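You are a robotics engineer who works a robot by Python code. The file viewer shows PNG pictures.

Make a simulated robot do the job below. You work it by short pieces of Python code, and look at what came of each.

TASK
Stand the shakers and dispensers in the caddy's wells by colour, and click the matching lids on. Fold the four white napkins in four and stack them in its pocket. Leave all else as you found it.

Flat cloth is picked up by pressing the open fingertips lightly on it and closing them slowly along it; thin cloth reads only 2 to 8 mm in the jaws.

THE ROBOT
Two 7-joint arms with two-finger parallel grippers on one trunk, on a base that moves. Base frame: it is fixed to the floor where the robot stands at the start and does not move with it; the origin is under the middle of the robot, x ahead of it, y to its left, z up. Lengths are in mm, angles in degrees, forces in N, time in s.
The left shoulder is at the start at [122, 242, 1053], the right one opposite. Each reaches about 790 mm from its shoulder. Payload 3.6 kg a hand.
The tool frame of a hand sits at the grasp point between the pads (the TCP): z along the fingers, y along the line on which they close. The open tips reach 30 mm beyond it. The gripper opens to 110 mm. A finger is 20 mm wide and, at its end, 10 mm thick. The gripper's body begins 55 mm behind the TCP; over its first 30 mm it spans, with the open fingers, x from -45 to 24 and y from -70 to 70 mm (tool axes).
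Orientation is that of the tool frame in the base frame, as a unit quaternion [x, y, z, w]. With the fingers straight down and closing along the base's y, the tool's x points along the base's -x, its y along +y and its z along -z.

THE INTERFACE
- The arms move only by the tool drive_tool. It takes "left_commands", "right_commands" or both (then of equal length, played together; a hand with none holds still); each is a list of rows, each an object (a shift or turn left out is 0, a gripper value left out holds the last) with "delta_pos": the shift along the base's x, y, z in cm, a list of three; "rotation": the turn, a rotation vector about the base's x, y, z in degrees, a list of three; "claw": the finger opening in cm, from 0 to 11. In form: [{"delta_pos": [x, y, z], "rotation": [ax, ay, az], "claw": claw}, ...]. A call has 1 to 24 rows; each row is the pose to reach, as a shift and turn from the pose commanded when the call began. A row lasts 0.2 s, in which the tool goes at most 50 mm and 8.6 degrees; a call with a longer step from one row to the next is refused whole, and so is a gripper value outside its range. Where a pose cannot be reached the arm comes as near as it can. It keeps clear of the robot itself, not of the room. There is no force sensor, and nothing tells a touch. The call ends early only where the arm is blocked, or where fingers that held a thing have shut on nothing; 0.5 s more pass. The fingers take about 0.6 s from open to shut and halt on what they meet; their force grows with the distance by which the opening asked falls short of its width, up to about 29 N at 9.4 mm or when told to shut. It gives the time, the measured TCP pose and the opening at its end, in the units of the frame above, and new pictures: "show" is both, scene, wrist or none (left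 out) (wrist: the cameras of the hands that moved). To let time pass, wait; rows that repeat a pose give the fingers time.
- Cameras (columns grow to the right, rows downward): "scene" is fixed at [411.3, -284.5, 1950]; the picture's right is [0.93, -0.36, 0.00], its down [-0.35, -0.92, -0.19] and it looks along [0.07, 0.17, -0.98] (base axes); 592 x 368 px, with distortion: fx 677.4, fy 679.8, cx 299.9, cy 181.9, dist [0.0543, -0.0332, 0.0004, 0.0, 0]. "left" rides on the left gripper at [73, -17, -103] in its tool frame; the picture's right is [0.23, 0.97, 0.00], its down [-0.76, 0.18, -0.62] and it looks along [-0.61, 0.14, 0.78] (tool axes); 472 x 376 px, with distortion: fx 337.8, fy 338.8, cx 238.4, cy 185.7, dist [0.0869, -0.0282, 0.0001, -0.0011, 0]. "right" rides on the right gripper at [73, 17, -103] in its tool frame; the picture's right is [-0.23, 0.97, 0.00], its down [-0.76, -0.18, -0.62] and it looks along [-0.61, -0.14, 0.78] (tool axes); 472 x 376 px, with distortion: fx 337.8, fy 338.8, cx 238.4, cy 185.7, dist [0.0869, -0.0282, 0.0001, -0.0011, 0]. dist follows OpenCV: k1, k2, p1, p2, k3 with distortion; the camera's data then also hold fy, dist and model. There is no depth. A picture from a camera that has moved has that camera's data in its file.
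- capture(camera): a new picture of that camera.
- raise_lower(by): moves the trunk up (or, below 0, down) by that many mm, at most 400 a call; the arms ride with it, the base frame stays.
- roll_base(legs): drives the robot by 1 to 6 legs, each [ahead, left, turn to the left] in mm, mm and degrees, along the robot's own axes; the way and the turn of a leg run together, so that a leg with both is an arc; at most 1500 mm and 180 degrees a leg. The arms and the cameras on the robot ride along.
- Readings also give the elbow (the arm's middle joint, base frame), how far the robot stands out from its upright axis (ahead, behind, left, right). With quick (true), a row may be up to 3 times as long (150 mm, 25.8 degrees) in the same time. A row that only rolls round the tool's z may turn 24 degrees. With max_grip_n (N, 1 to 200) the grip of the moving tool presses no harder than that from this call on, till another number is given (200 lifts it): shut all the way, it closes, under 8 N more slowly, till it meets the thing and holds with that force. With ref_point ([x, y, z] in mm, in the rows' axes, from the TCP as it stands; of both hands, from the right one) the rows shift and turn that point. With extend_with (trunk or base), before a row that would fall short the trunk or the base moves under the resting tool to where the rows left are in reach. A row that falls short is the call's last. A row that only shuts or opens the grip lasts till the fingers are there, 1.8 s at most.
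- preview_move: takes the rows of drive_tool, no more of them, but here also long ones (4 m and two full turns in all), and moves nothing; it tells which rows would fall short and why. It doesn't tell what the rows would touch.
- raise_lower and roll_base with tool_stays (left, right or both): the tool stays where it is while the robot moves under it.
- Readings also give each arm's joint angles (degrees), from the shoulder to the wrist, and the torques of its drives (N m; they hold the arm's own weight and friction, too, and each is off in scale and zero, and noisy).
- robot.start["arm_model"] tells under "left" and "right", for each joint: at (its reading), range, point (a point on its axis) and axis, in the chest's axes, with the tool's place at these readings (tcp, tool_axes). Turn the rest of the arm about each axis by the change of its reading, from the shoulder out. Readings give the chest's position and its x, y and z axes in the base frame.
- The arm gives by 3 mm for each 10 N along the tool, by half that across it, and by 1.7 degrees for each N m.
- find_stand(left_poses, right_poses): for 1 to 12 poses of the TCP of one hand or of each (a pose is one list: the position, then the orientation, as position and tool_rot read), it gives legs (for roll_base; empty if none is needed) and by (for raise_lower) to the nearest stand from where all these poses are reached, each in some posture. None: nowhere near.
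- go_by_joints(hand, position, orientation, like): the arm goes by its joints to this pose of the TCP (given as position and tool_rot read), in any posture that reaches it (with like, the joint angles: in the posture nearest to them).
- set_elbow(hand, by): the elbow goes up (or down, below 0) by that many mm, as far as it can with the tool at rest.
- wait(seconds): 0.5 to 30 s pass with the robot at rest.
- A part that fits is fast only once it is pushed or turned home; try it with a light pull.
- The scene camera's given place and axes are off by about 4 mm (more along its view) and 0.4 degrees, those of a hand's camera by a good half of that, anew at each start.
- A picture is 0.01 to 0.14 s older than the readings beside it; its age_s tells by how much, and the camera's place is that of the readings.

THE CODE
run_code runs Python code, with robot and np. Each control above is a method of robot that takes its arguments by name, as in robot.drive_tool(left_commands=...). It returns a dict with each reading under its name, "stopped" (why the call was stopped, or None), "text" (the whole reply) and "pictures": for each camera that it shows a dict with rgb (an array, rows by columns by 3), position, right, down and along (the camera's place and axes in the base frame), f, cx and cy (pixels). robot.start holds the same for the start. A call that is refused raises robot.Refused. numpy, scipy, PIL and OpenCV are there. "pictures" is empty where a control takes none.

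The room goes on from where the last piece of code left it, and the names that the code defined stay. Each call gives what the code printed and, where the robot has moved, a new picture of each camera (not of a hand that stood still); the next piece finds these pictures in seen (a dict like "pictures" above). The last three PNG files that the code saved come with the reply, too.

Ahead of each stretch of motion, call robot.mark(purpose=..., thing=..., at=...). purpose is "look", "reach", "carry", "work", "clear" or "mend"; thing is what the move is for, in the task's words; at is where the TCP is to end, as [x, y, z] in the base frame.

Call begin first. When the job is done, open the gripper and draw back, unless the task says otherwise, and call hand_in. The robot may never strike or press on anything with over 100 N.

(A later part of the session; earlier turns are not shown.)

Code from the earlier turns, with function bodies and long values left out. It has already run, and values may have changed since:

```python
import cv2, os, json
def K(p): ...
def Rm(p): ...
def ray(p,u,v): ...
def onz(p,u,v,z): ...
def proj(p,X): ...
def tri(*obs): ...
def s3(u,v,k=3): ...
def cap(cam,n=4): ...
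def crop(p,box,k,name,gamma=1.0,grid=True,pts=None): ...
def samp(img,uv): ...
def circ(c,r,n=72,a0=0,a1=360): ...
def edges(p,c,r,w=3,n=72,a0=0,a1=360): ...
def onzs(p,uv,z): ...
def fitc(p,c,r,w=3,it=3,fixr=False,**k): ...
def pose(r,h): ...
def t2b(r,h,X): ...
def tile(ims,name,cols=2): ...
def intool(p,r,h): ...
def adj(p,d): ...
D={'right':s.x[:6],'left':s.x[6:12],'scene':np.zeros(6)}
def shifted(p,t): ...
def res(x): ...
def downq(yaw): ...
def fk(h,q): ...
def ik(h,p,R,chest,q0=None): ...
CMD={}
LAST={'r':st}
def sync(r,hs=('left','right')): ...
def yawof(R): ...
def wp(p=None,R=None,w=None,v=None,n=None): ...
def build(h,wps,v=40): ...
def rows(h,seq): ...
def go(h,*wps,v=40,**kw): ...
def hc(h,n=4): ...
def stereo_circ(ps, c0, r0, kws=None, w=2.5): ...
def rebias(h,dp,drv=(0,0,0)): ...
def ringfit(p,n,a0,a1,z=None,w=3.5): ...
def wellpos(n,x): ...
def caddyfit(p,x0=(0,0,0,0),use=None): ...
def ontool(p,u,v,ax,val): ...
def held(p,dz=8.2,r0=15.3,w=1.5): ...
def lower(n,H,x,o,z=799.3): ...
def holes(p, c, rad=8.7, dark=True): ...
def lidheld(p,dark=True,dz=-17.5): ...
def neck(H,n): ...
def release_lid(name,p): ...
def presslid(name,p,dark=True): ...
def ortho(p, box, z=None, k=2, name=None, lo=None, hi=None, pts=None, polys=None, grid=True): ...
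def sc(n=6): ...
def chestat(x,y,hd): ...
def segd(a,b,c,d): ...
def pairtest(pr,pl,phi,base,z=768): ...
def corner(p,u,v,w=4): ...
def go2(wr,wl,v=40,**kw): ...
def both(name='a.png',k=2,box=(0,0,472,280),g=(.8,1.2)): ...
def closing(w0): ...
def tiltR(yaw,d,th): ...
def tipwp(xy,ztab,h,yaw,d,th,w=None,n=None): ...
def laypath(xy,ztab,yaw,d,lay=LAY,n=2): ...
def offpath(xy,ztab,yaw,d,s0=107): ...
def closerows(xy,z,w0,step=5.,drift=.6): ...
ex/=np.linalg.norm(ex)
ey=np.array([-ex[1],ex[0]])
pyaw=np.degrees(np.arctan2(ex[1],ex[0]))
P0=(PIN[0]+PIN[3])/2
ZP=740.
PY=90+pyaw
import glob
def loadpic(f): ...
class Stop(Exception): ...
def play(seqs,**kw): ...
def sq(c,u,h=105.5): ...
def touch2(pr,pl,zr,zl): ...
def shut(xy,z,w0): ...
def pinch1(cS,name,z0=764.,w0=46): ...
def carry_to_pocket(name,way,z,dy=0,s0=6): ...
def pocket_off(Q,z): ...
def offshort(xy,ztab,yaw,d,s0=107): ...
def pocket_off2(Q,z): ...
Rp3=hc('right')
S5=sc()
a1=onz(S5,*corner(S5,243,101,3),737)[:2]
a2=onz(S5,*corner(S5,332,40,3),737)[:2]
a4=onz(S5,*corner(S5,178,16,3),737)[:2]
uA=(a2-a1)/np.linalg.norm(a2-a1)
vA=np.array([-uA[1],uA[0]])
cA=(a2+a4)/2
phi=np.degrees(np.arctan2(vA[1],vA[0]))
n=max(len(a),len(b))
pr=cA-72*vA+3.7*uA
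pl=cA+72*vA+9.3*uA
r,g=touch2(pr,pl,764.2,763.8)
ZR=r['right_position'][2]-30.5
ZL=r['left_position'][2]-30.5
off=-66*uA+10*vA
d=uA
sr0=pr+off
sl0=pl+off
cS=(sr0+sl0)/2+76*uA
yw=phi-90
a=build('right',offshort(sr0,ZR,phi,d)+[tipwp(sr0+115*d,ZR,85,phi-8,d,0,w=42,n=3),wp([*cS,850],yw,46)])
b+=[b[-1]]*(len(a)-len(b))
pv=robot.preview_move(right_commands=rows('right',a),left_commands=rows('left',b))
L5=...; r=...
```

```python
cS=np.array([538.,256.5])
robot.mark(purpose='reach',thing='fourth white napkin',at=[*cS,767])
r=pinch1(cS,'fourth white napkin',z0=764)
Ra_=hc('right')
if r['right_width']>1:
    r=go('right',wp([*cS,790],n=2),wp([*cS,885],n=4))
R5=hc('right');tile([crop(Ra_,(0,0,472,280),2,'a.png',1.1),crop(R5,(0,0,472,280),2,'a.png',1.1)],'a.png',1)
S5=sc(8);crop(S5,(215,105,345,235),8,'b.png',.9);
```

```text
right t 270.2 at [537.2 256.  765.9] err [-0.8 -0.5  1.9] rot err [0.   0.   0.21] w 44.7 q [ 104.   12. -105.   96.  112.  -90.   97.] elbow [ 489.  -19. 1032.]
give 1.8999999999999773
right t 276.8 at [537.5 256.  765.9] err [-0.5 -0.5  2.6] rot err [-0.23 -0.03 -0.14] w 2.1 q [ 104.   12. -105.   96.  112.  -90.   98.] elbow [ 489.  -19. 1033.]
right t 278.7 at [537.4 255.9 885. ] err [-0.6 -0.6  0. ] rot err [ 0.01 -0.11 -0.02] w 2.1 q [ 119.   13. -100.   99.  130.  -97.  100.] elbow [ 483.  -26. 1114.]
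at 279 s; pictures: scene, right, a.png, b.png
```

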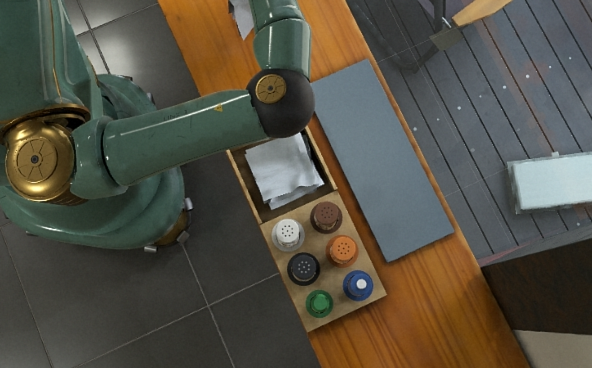

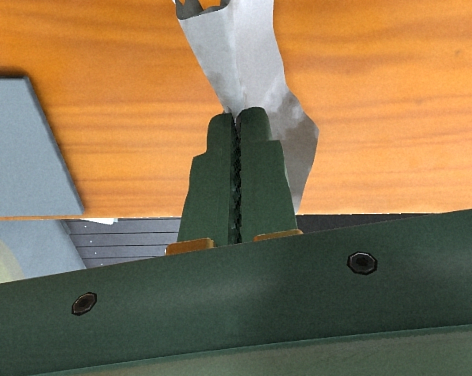

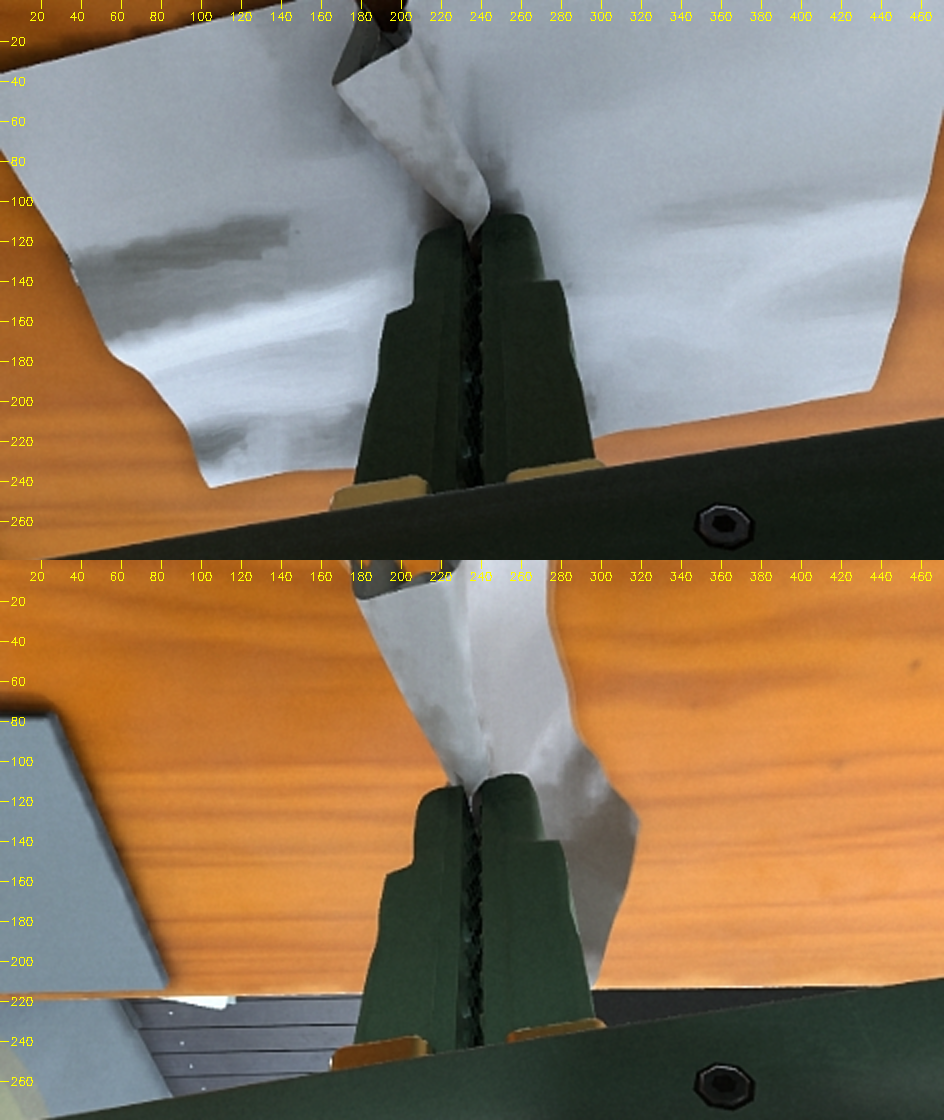

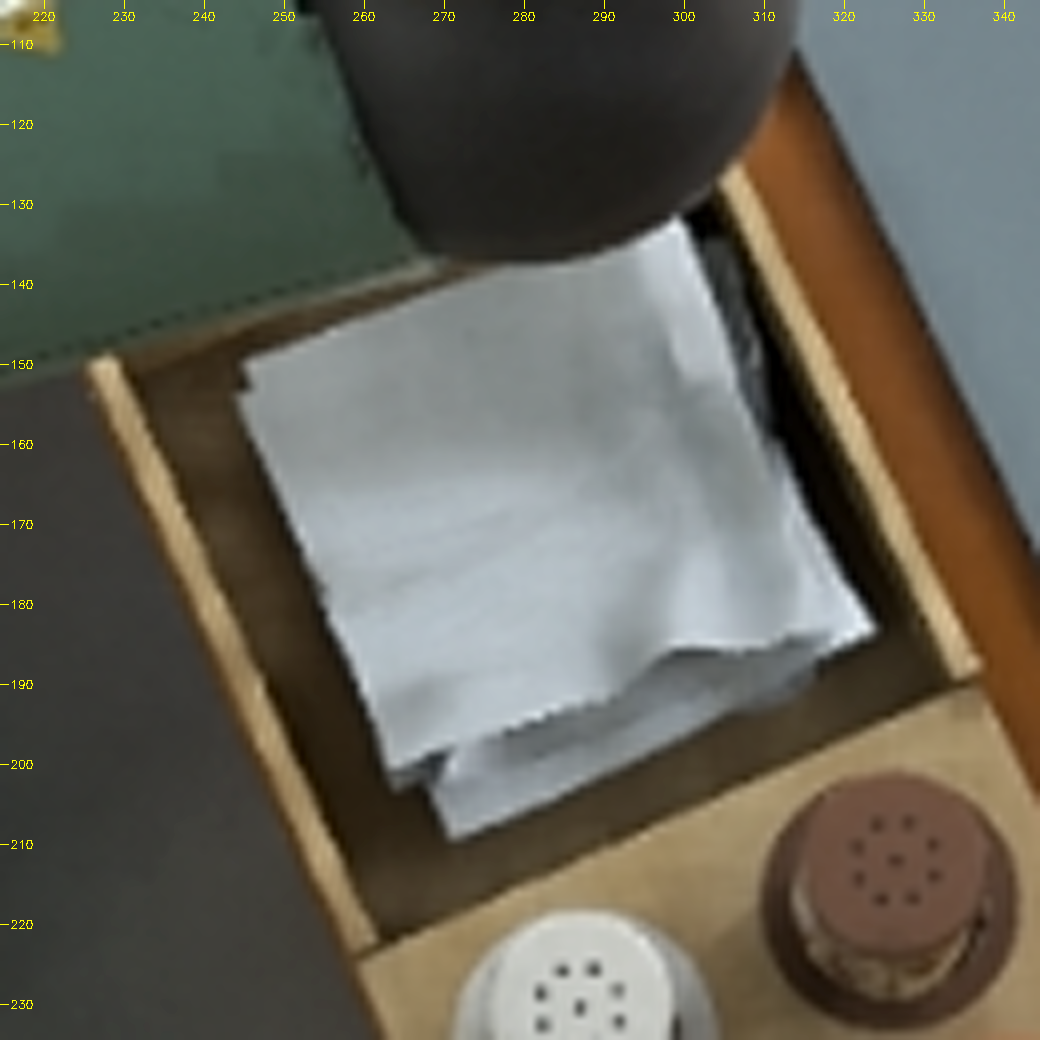

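```python
Sp3=S5
Q=carry_to_pocket('fourth white napkin',[wp([530,215,920],24),wp([480,40,928],tiltR(78,ex,11))],ZP+20,dy=0,s0=0)
R5=hc('right');S5=sc()
crop(R5,(0,0,300,240),4,'a.png',.8);
for a_,b_ in [((170,35.5),(317.5,183.7)),((222,42),(299,185.5)),((327,18.5),(263.5,201)),((321,146),(245,149.5)),((201,167),(299.5,131.5))]: print(tri((Rp3,*a_),(Sp3,*b_)))
```

```text
13 every row is in reach
right t 282.2 at [410.7 -42.9 894.8] err [-0.43 -0.36 -0.04] rot err [-0.17  0.02 -0.11] w 2.1 q [ 108.   73.  -86.  134.  153. -128.   15.] elbow [ 297. -276. 1058.]
(array([518.4, -94.1, 820. ]), [1.0, 1.0])
(array([491.1, -83.6, 807.2]), [2.9, 2.9])
(array([423.7, -73.6, 746.5]), [2.3, 2.3])
(array([427.1,  24.3, 756.6]), [3.5, 3.5])
(array([527. ,   9.5, 791.1]), [2.4, 2.4])
at 284 s; pictures: scene, right, a.png
```

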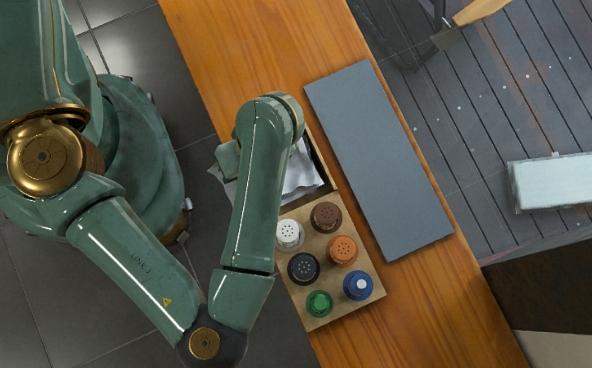

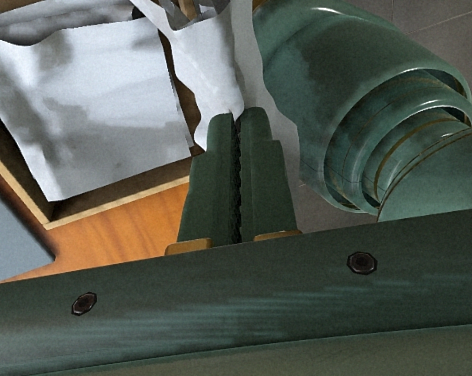

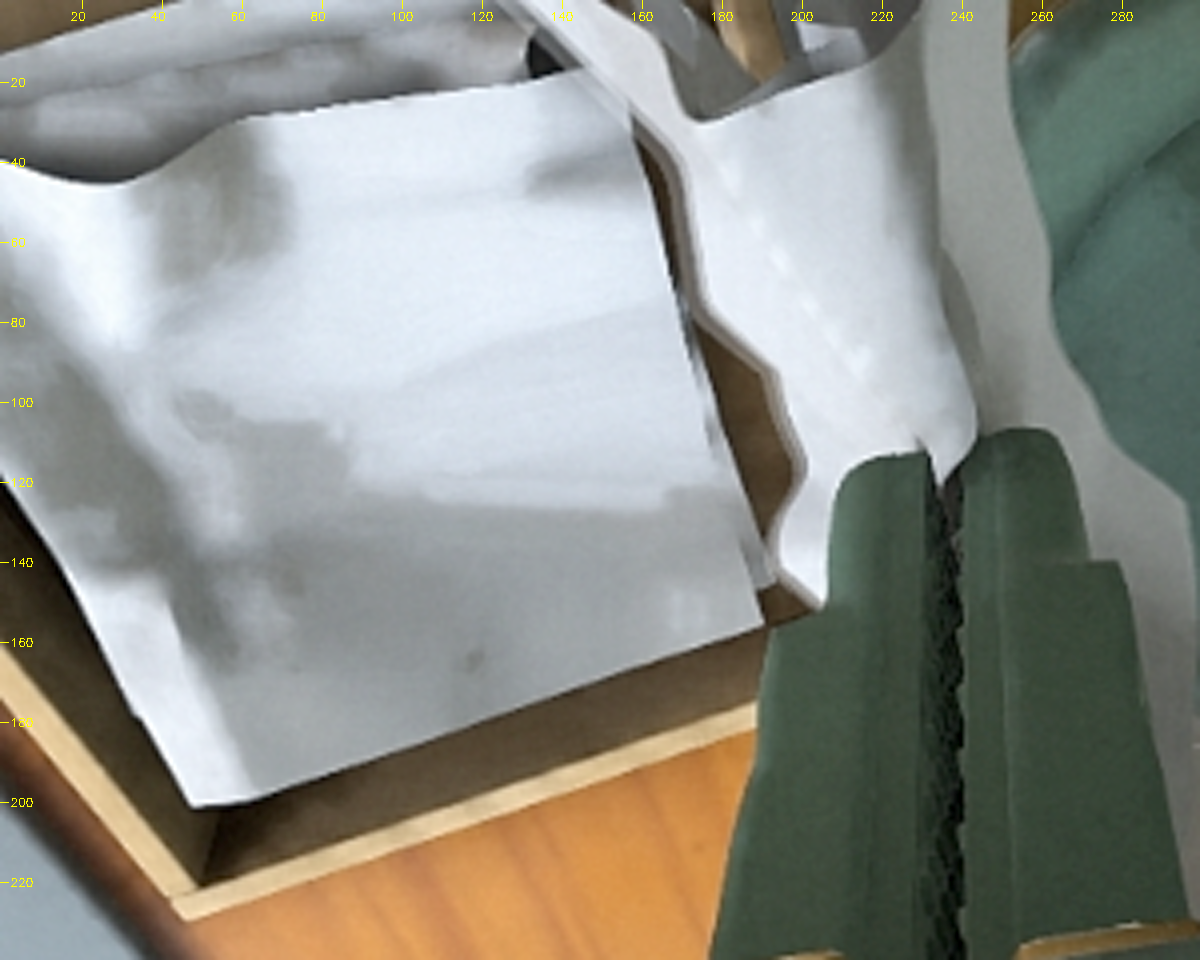

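```python
fs=sorted(glob.glob('pics/*_right.json'),key=lambda f:int(os.path.basename(f).split('_')[0]))
info=[(f,json.load(open(f))['position']) for f in fs[-90:]]
cand=[f for f,p_ in info if abs(p_[2]-1013)<4 and -145<p_[1]<-125 and 460<p_[0]<500];print([(f,dict(info)[f]) for f in cand])
Rq=adj(loadpic(cand[-1]),D['right'])
crop(Rq,(100,0,400,220),4,'a.png',.9)
print(Rp3['position'],R5['position'],Rq['position'])
for n_,a_,b_,c_ in [('far-left',(47,201),(201,167),(299.5,131.5)),('near-left',(190,155.5),(321,146),(245,149.5)),('wave',(26,45),(222,42),(299,185.5)),('wall',(46,230),(192.5,189),(301.6,113.2))]:
    print(n_,tri((R5,*a_),(Rp3,*b_)),tri((R5,*a_),(Sp3,*c_)),tri((Rp3,*b_),(Sp3,*c_)))
```

```text
[('pics/786_right.json', [471.9, -141.3, 1014.0]), ('pics/787_right.json', [471.9, -141.3, 1014.0]), ('pics/788_right.json', [471.9, -141.3, 1014.0]), ('pics/789_right.json', [471.9, -141.3, 1014.0]), ('pics/801_right.json', [476.0, -136.8, 1014.3])]
[ 473.7  -139.23 1008.5 ] [ 428.17 -112.56  994.77] [ 477.76 -134.73 1008.79]
far-left (array([536.4,  27.7, 760.2]), [1.7, 1.7]) (array([525.5,  12.7, 782.1]), [0.2, 0.2]) (array([527. ,   9.5, 791.1]), [2.4, 2.4])
near-left (array([426.4,  36.3, 737.9]), [1.8, 1.8]) (array([424.9,  22.2, 759. ]), [0.9, 0.9]) (array([427.1,  24.3, 756.6]), [3.5, 3.5])
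wave (array([497.3, -74.1, 761.3]), [2.3, 2.3]) (array([490.1, -78.7, 781.6]), [0.5, 0.5]) (array([491.1, -83.6, 807.2]), [2.9, 2.9])
wall (array([552.3,  56.9, 753.3]), [1.4, 1.4]) (array([543.5,  46. , 767.7]), [1.0, 1.0]) (array([544.5,  44.3, 773. ]), [2.5, 2.5])
at 284 s; pictures: a.png
```

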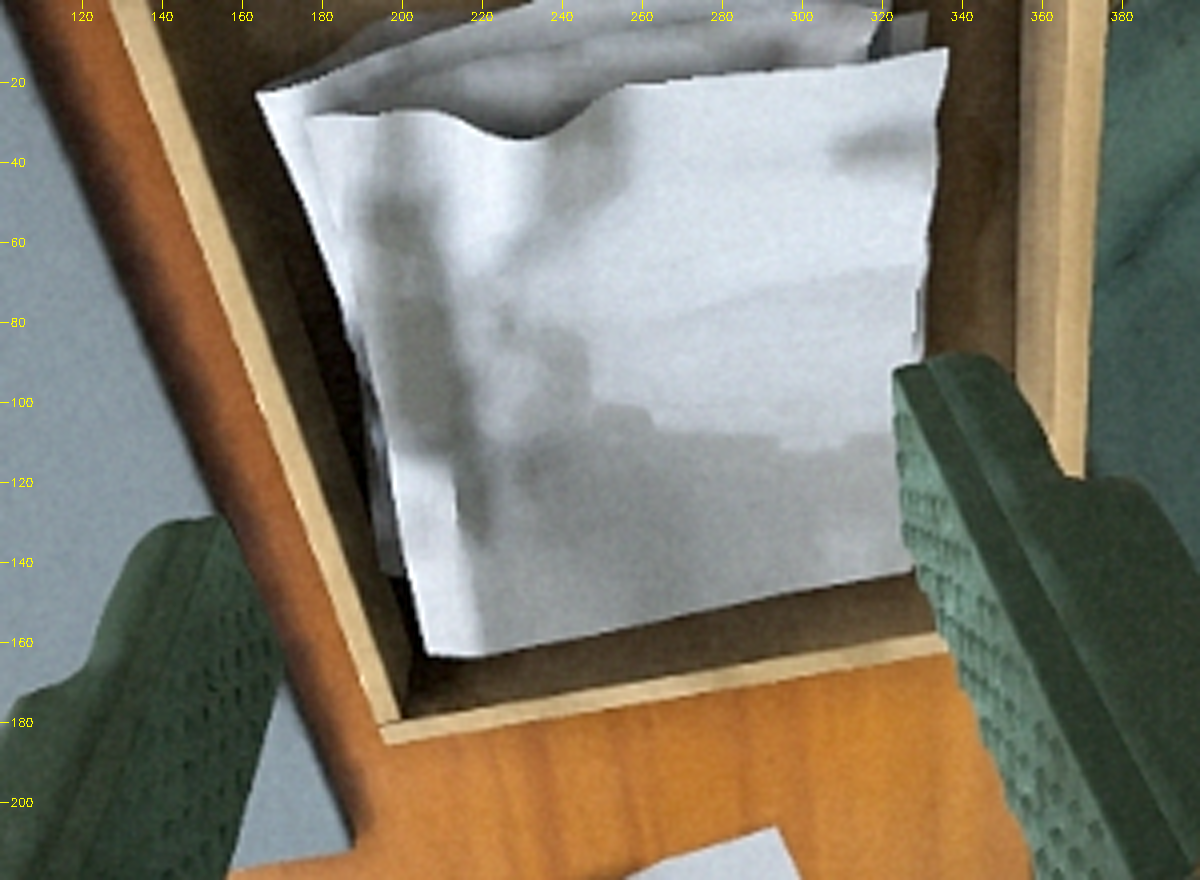

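```python
PLAY3=[(14,103,16),(38,89,19),(62,74,23),(82,62,27),(98,54,31),(109,47,34),(109,34,34)]
r=go('right',*laypath(Q,ZP,PY,ex,PLAY3,n=2))
R5=hc('right');S5=sc()
crop(R5,(0,0,472,280),3,'a.png',.9);crop(S5,(190,80,370,250),5,'b.png',.9);
```

```text
right t 288.2 at [528.  -34.8 798.8] err [-0.33 -0.75 -0.07] rot err [-0.25 -0.11  0.  ] w 2.1 q [  97.   48.  -94.   90.  155. -134.   -0.] elbow [ 406. -197. 1014.]
at 290 s; pictures: scene, right, a.png, b.png
```

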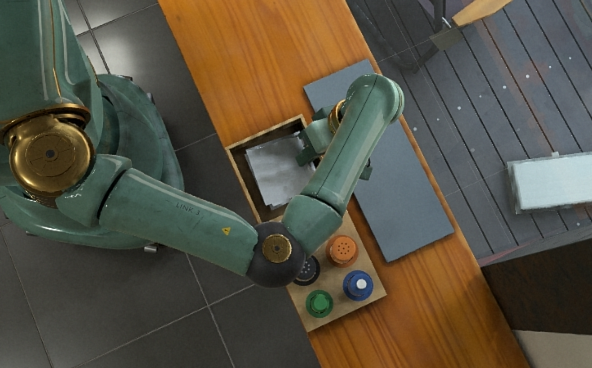

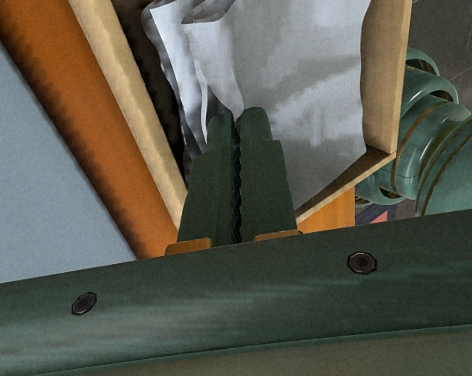

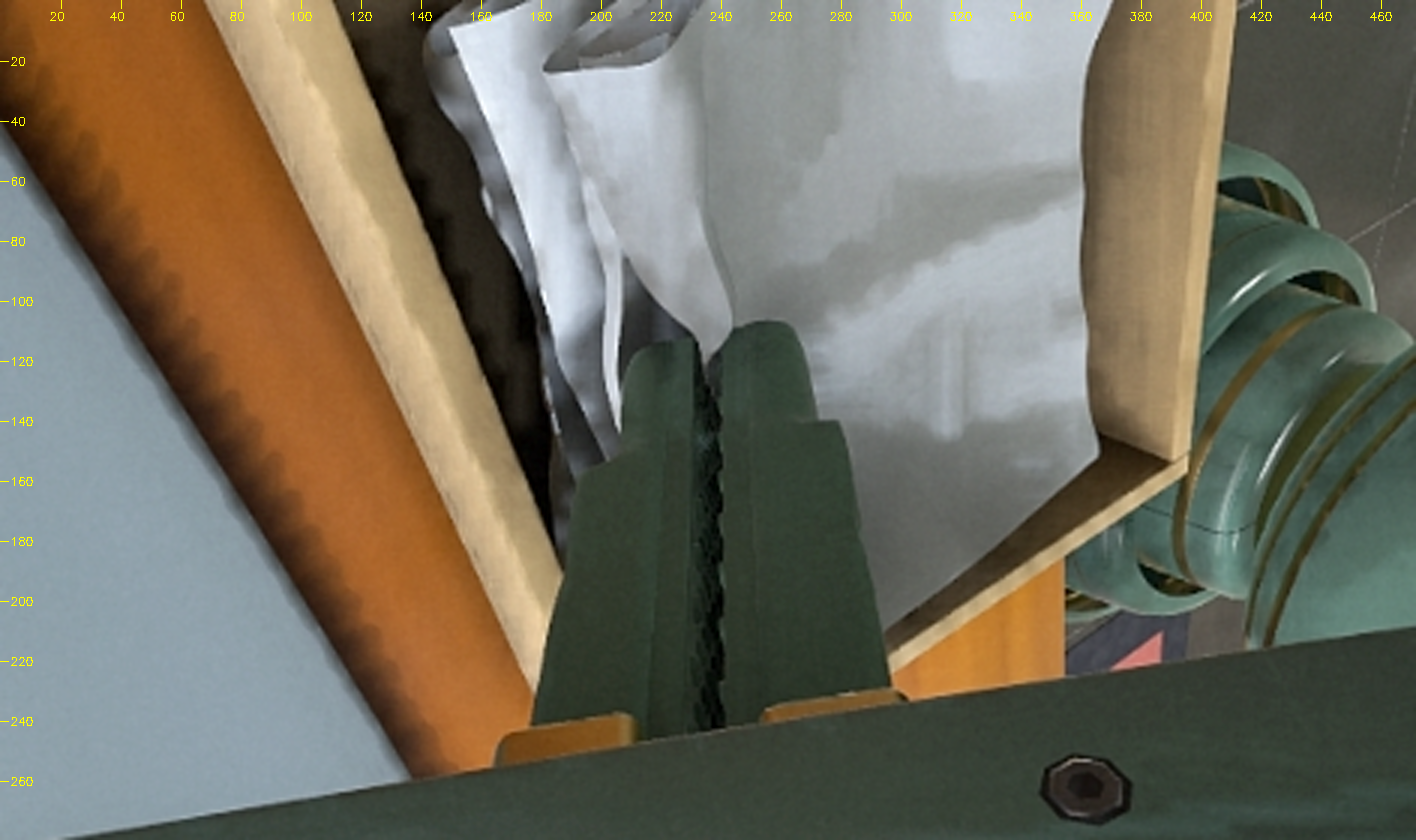

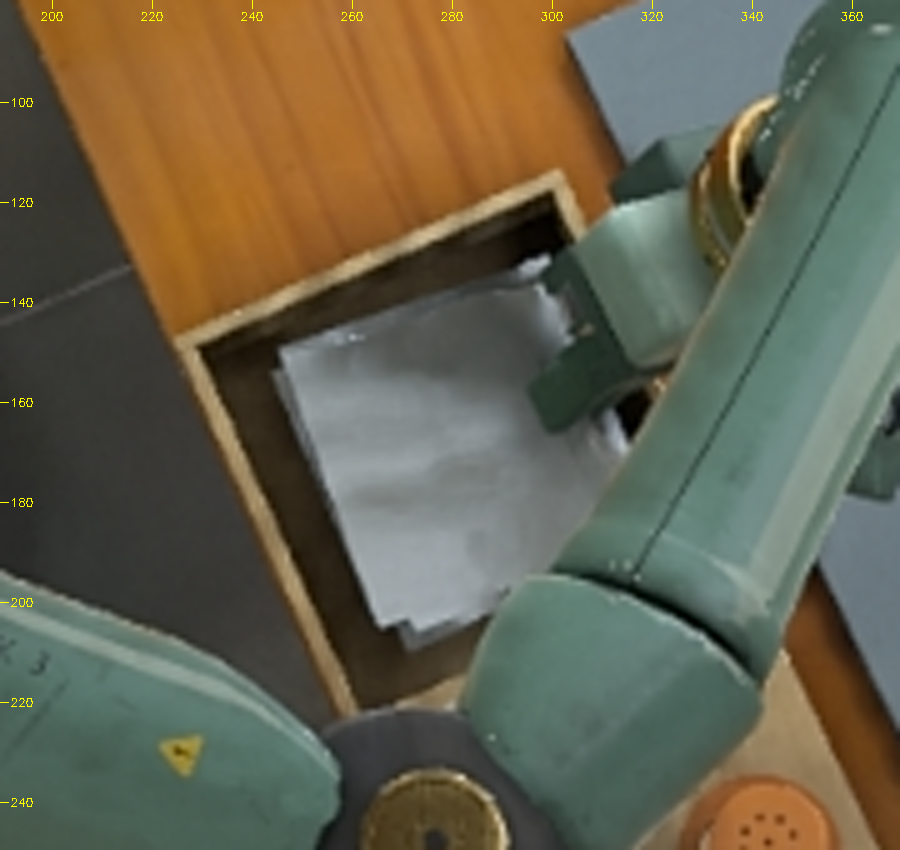

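```python
robot.mark(purpose='clear',thing='fourth white napkin',at=[490,-36,880])
z=ZP+20
r=go('right',tipwp(Q+109*ex,z,17,PY,ex,33,w=18,n=1),tipwp(Q+118*ex,z,28,PY,ex,32,w=22,n=2),tipwp(Q+130*ex,z,50,PY,ex,24,w=26,n=2),tipwp(Q+115*ex,z,80,PY-10,ex,5,w=40,n=3),wp([*(P0+70*ex),880],pyaw,70))
R6=hc('right');S6=sc()
crop(R6,(60,0,420,240),4,'a.png',.9);crop(S6,(215,105,345,235),7,'b.png',.9);
```

```text
right t 294.3 at [472.2 -38.8 879.9] err [-0.5  -0.72 -0.1 ] rot err [-0.23 -0.01 -0.25] w 70.1 q [ 111.   72.  -91.  132.  129. -112.   92.] elbow [ 303. -273. 1062.]
at 294 s; pictures: scene, right, a.png, b.png
```

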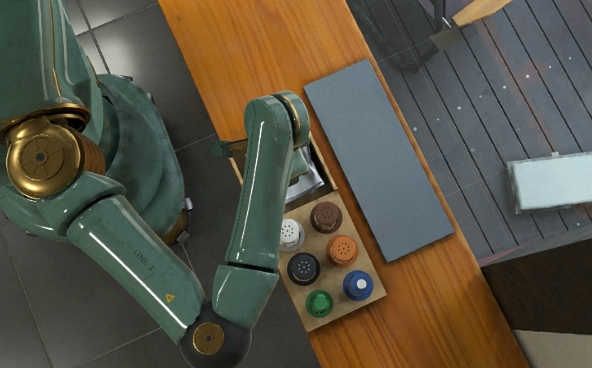

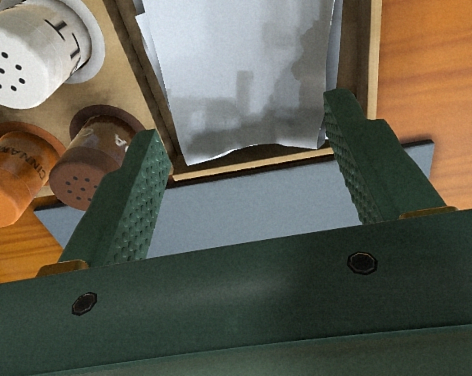

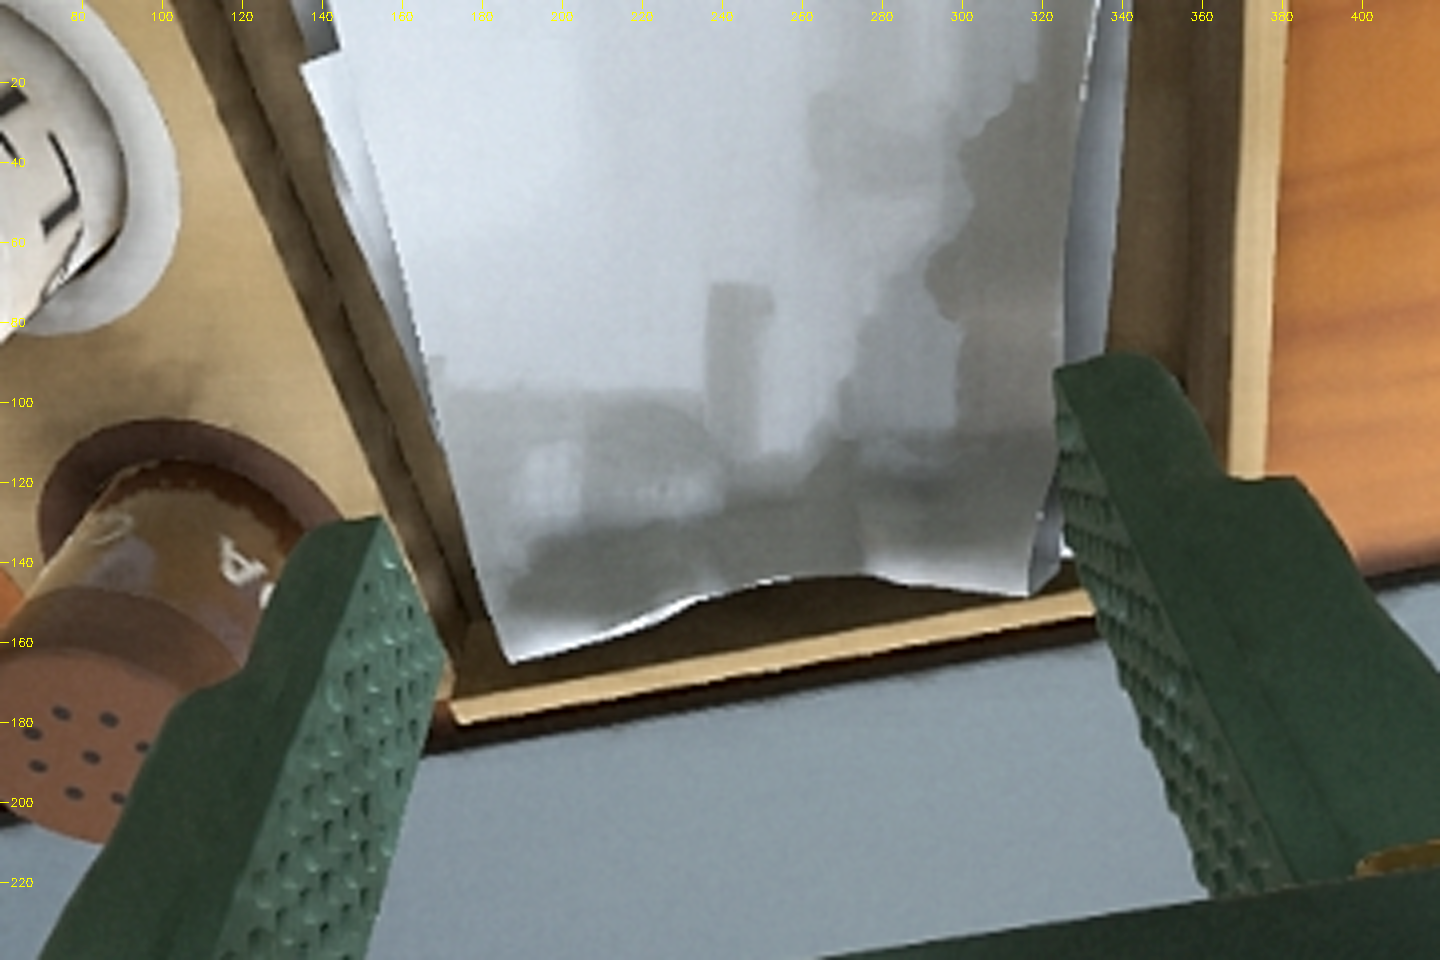

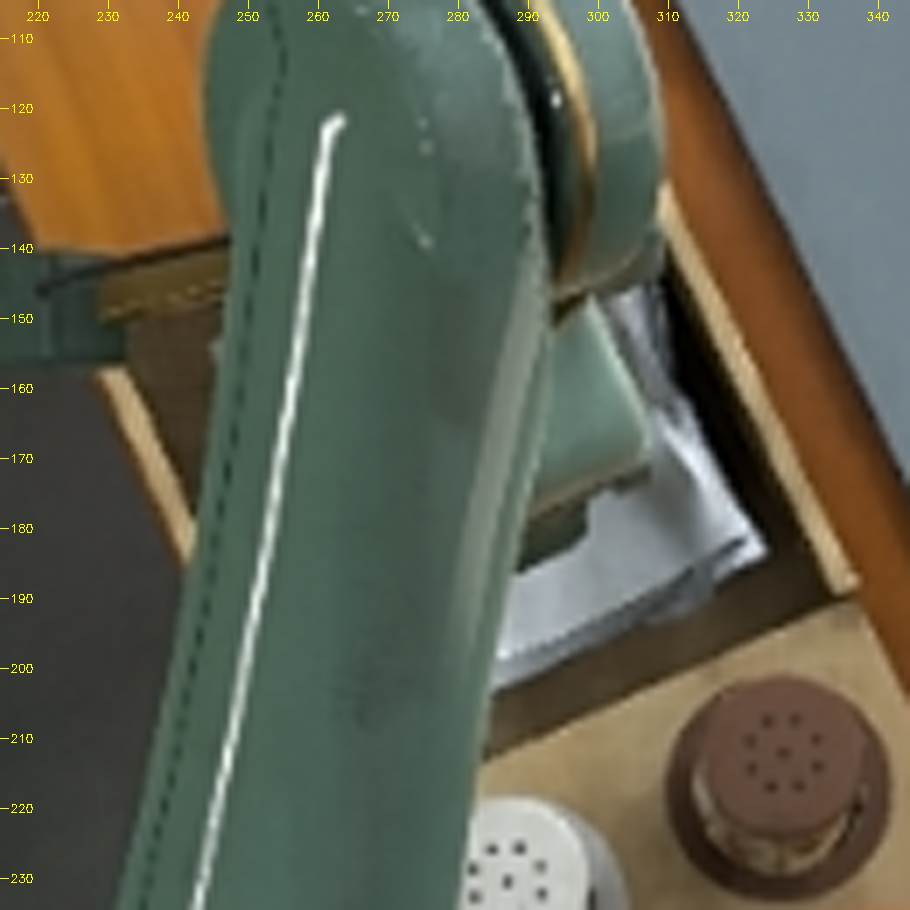

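```python
print('far-right corner',tri((R6,187.5,165),(S6,321,181)),'wall corner',tri((R6,174,181),(S6,337.5,188)))
pp=P0+109*ex+1*ey
robot.mark(purpose='work',thing='stack of white napkins',at=[*pp,772])
r=go('right',wp([*pp,835],n=2,w=62),wp([*pp,790],v=15),wp([*pp,770.5],v=7))
print(r['right_joint torques'])
R7=hc('right');crop(R7,(0,0,472,280),3,'a.png',.8);
```

```text
far-right corner (array([528.7, -85.2, 786. ]), [0.0, 0.0]) wall corner (array([ 553.2, -104.5,  769.1]), [0.0, 0.0])
right t 296.3 at [511.6 -34.9 777.6] err [ 0.07 -0.63  7.1 ] rot err [ 0.13 -0.34 -0.02] w 62.4 q [ 94.  66. -93. 121. 107. -96.  82.] elbow [ 331. -257. 1020.]
[4.52, 0.87, 1.86, 0.92, 0.18, -0.06, 0.01]
at 297 s; pictures: scene, right, a.png
```

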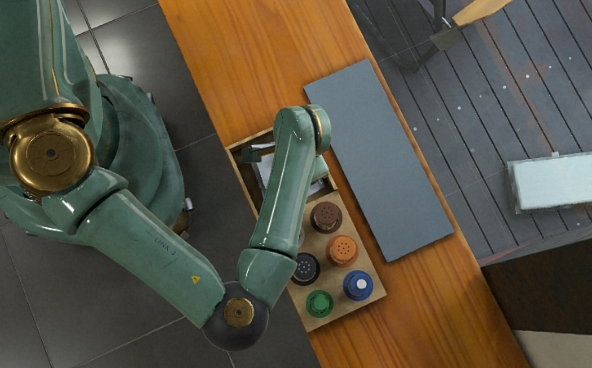

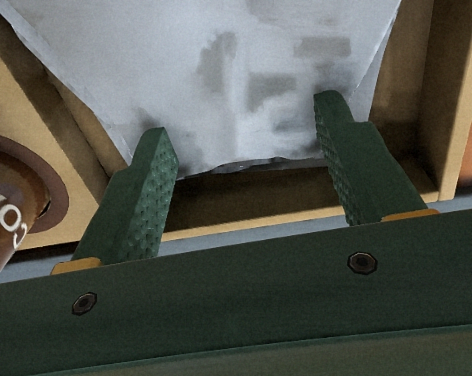

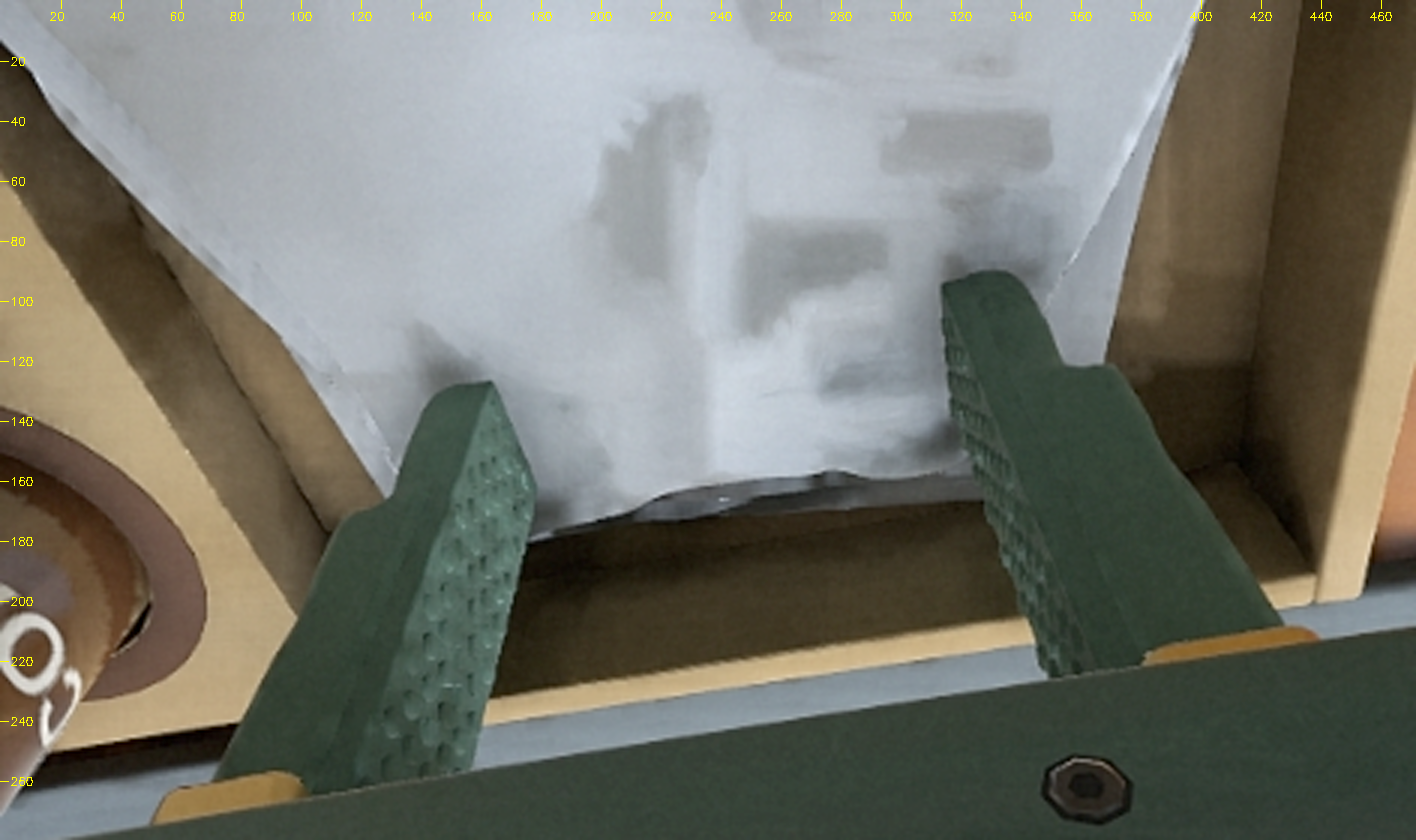

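```python
print(CMD['right'] if isinstance(CMD,dict) else CMD)
robot.mark(purpose='clear',thing='napkin stack in the pocket',at=[float(pp[0]),float(pp[1]),900])
go('right',wp([*pp,800],v=10),wp([*pp,900]))
print(LAST['r']['text'])
H=hc('right'); S=sc()
crop(S,(215,105,345,235),7,'b.png')
crop(H,(0,0,472,376),2,'a.png')
```

```text
[array([511.53, -34.27, 770.5 ]), Rotation.from_matrix(array([[-1.  , -0.07, -0.  ],
                            [-0.07,  1.  ,  0.  ],
                            [ 0.  ,  0.  , -1.  ]])), 62.0]
right t 299.0 at [510.7 -34.7 900.6] err [-0.83 -0.43  0.6 ] rot err [-0.23  0.11 -0.25] w 62.2 q [ 113.   66.  -90.  123.  134. -115.   92.] elbow [ 330. -259. 1070.]
time_s: 299.0
left_position: [469.7, 448.6, 929.8]
left_tool_rot: [0.537, 0.843, 0.0, -0.001]
left_width: 89.7
left_joint angles: [143.1, 47.7, -117.0, 130.2, 136.5, -91.0, 35.9]
left_joint torques: [12.56, -1.74, 5.11, -2.14, -0.01, -0.01, -0.01]
left_elbow: [365.0, 711.9, 1179.1]
right_position: [510.7, -34.7, 900.6]
right_tool_rot: [-0.034, 0.999, -0.002, -0.001]
right_width: 62.2
right_joint angles: [112.6, 66.5, -89.6, 123.1, 133.5, -115.3, 91.6]
right_joint torques: [10.71, -1.8, 7.01, -0.47, 0.07, -0.19, 0.08]
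right_elbow: [329.9, -259.1, 1070.0]
right joints allow a turn about the tool's z of: [90.0, -290.0]
trunk travel left (down, up): [-173.0, 590.0]
robot x, y, heading: [55.0, 253.3, 0.6]
stands out: [510.0, 310.0, 520.0, 580.0]
chest position: [158.0, 255.8, 1058.9]
chest axes: [[0.9584, 0.0071, -0.2852], [-0.0074, 1.0, 0.0001], [0.2852, 0.002, 0.9585]]
at 299 s; pictures: scene, right, b.png, a.png
```

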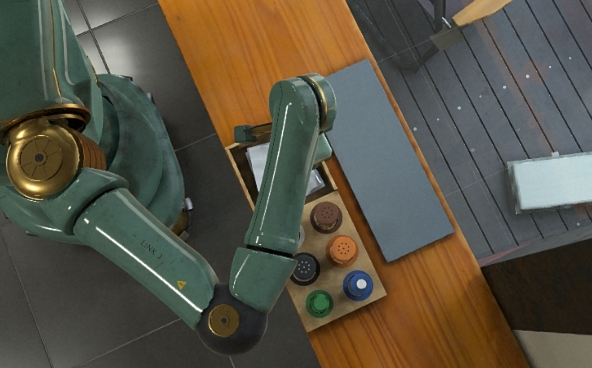

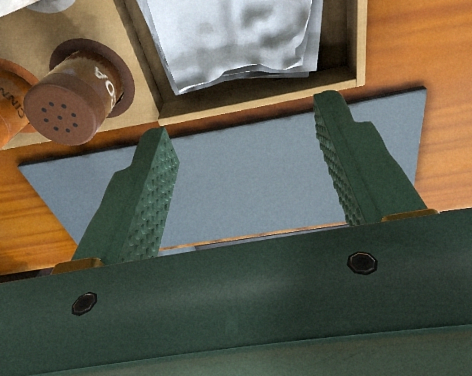

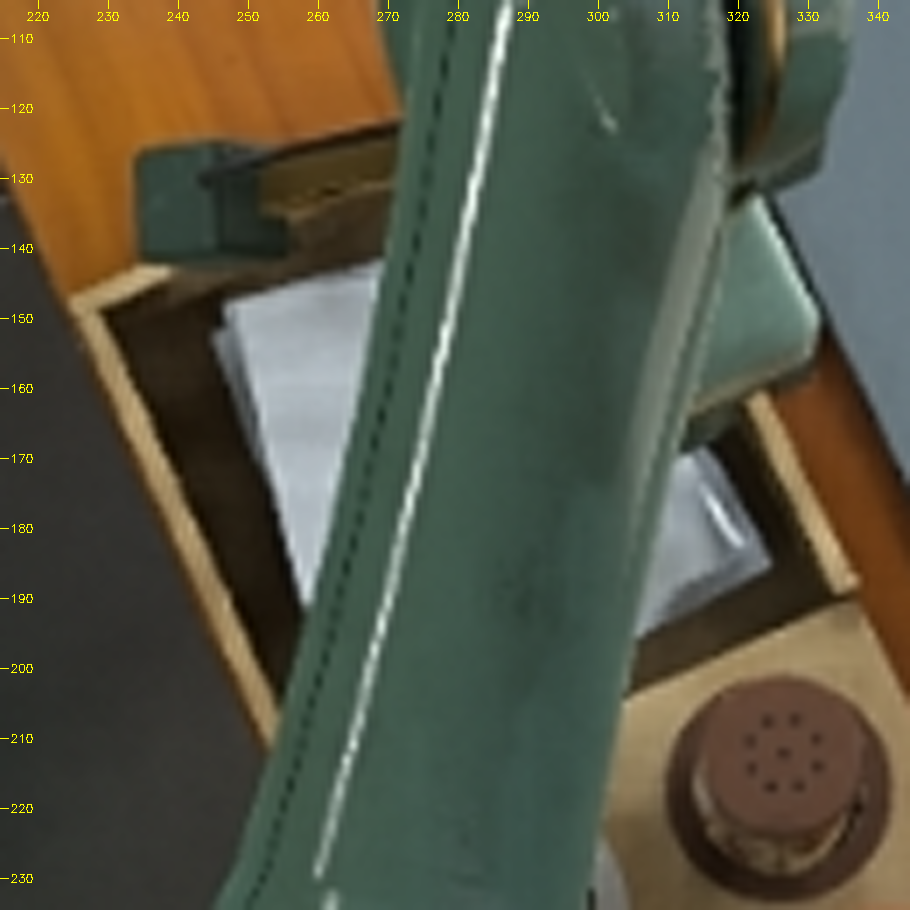

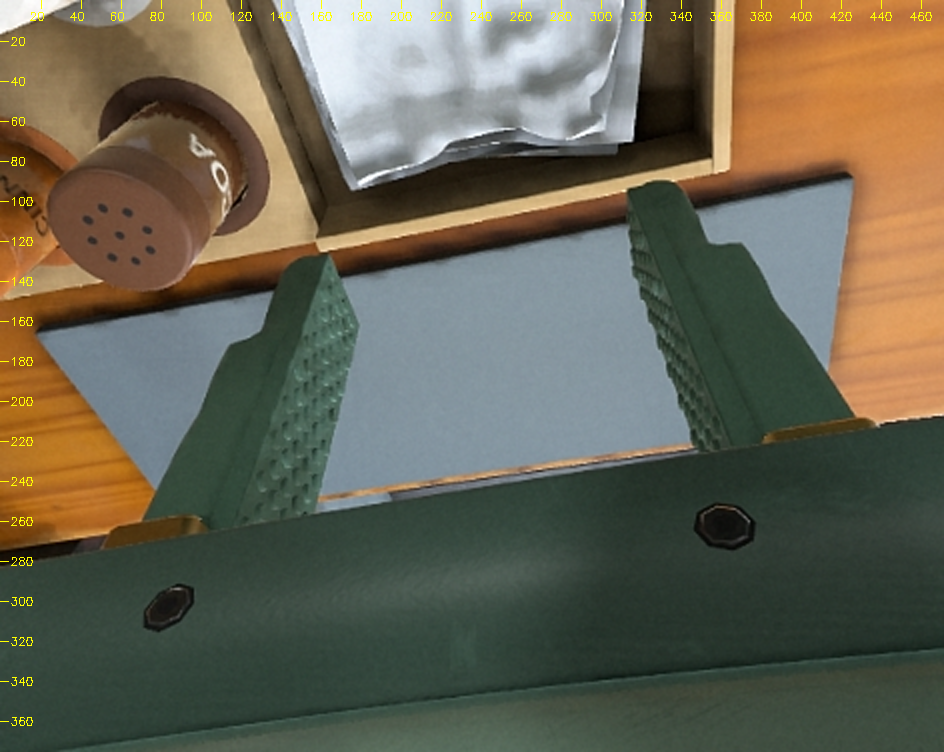

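```python
print(tri((H,178,94),(S,324.5,185.5)))
crop(H,(130,0,380,130),4,'a.png',1.0)
```

```text
(array([536.3, -88.5, 752.5]), [1.6, 1.6])
at 299 s; pictures: a.png
```

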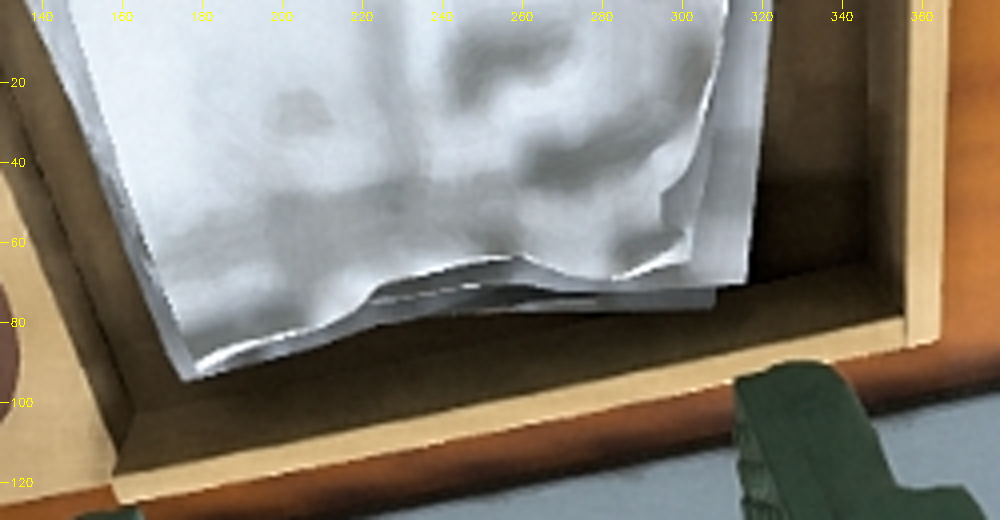

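```python
robot.mark(purpose='clear',thing='caddy',at=[330,-240,980])
go('right',wp([480,-70,960],w=80),wp([330,-240,980],R=-20,w=95))
print(LAST['r']['text'])
S=sc()
crop(S,(200,90,420,350),4,'b.png')
crop(S,(0,0,592,368),2,'a.png')
```

```text
right t 301.1 at [ 329.3 -241.   980.1] err [-0.7 -1.   0.1] rot err [-0.09  0.13  0.19] w 95.1 q [ 108.  117.  -66.  128.  162. -143.   90.] elbow [  62. -277. 1064.]
time_s: 301.1
left_position: [469.7, 448.8, 929.9]
left_tool_rot: [0.537, 0.843, -0.001, -0.001]
left_width: 89.7
left_joint angles: [142.8, 47.7, -117.1, 130.2, 136.3, -90.9, 35.9]
left_joint torques: [11.67, -2.6, 4.85, -2.52, -0.1, 0.14, -0.04]
left_elbow: [365.2, 712.0, 1180.1]
right_position: [329.3, -241.0, 980.1]
right_tool_rot: [0.172, 0.985, -0.001, -0.001]
right_width: 95.1
right_joint angles: [107.8, 116.9, -65.9, 127.5, 161.6, -142.7, 89.5]
right_joint torques: [-0.08, -1.35, 6.29, -1.0, 0.0, -0.1, 0.11]
right_elbow: [62.1, -277.2, 1063.9]
right joints allow a turn about the tool's z of: [140.0, -260.0]
trunk travel left (down, up): [-173.0, 590.0]
robot x, y, heading: [55.0, 253.4, 0.6]
stands out: [480.0, 310.0, 520.0, 590.0]
chest position: [157.4, 255.8, 1060.2]
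chest axes: [[0.9589, 0.0073, -0.2838], [-0.0076, 1.0, 0.0], [0.2838, 0.0022, 0.9589]]
at 301 s; pictures: scene, right, b.png, a.png
```

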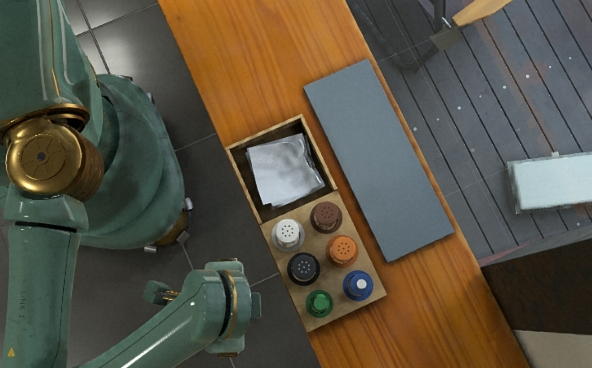

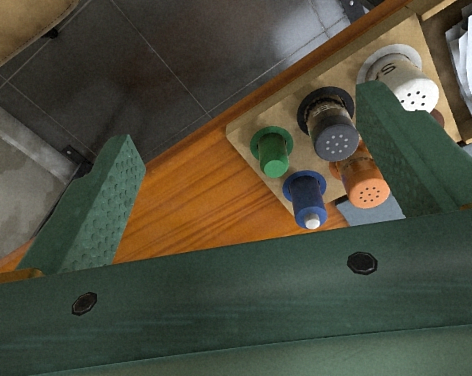

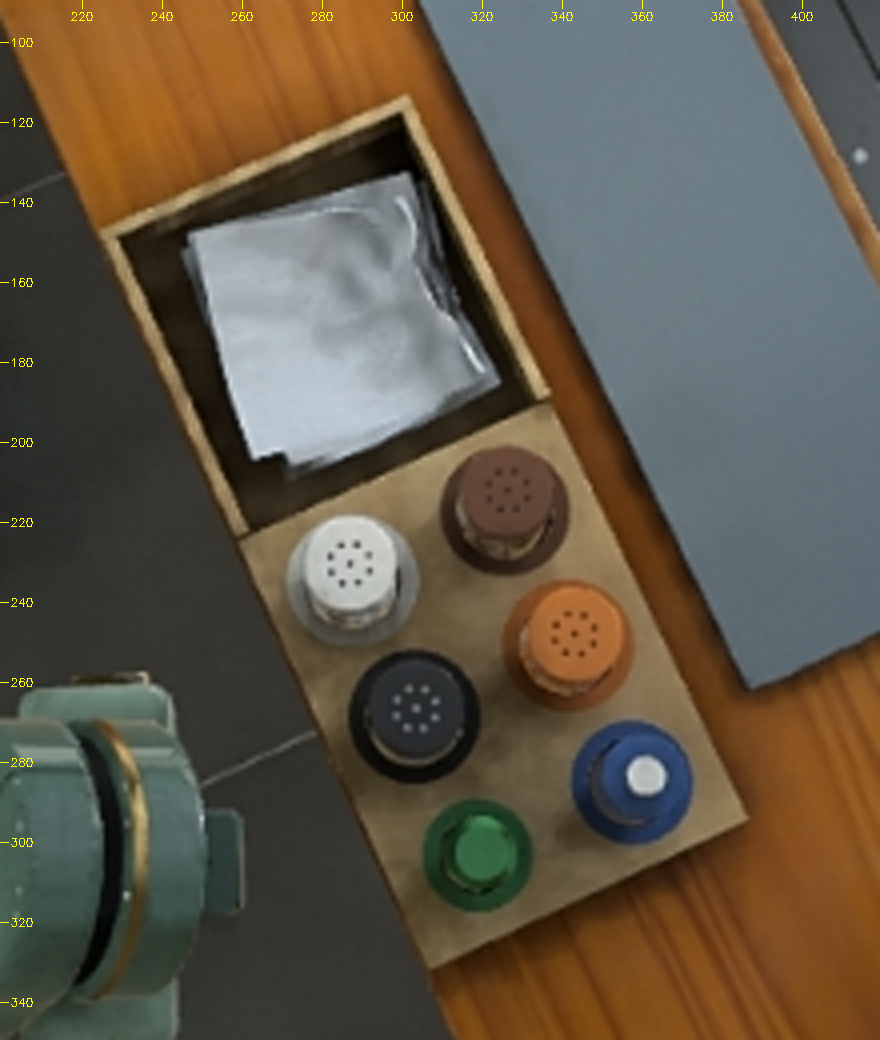

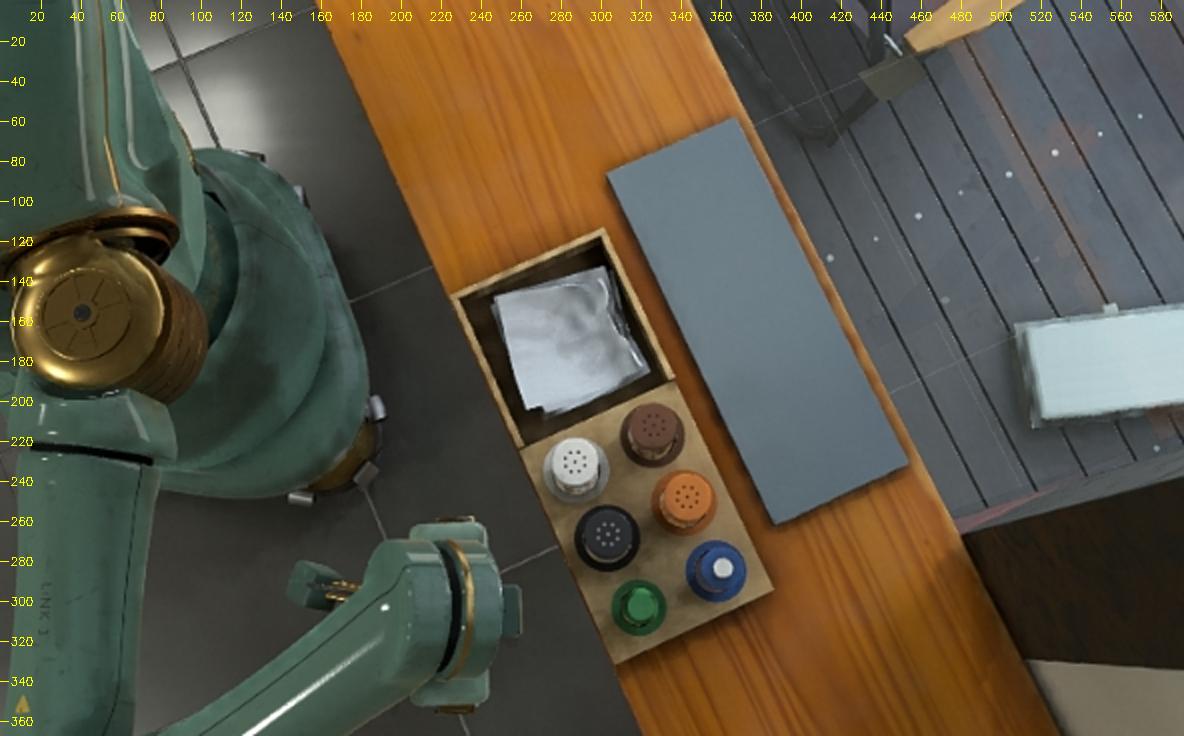

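```python
from PIL import Image
s0=robot.start['pictures']['scene']['rgb']
s1=robot.capture(camera='scene')['pictures']['scene']['rgb']
Image.fromarray(np.vstack([s0,s1]).astype(np.uint8)).resize((1184,1472)).save('a.png')
L=hc('left'); crop(L,(0,0,472,376),2,'b.png')
R_=hc('right'); crop(R_,(220,0,472,250),4,'c.png')
```

```text
at 301 s; pictures: a.png, b.png, c.png
```

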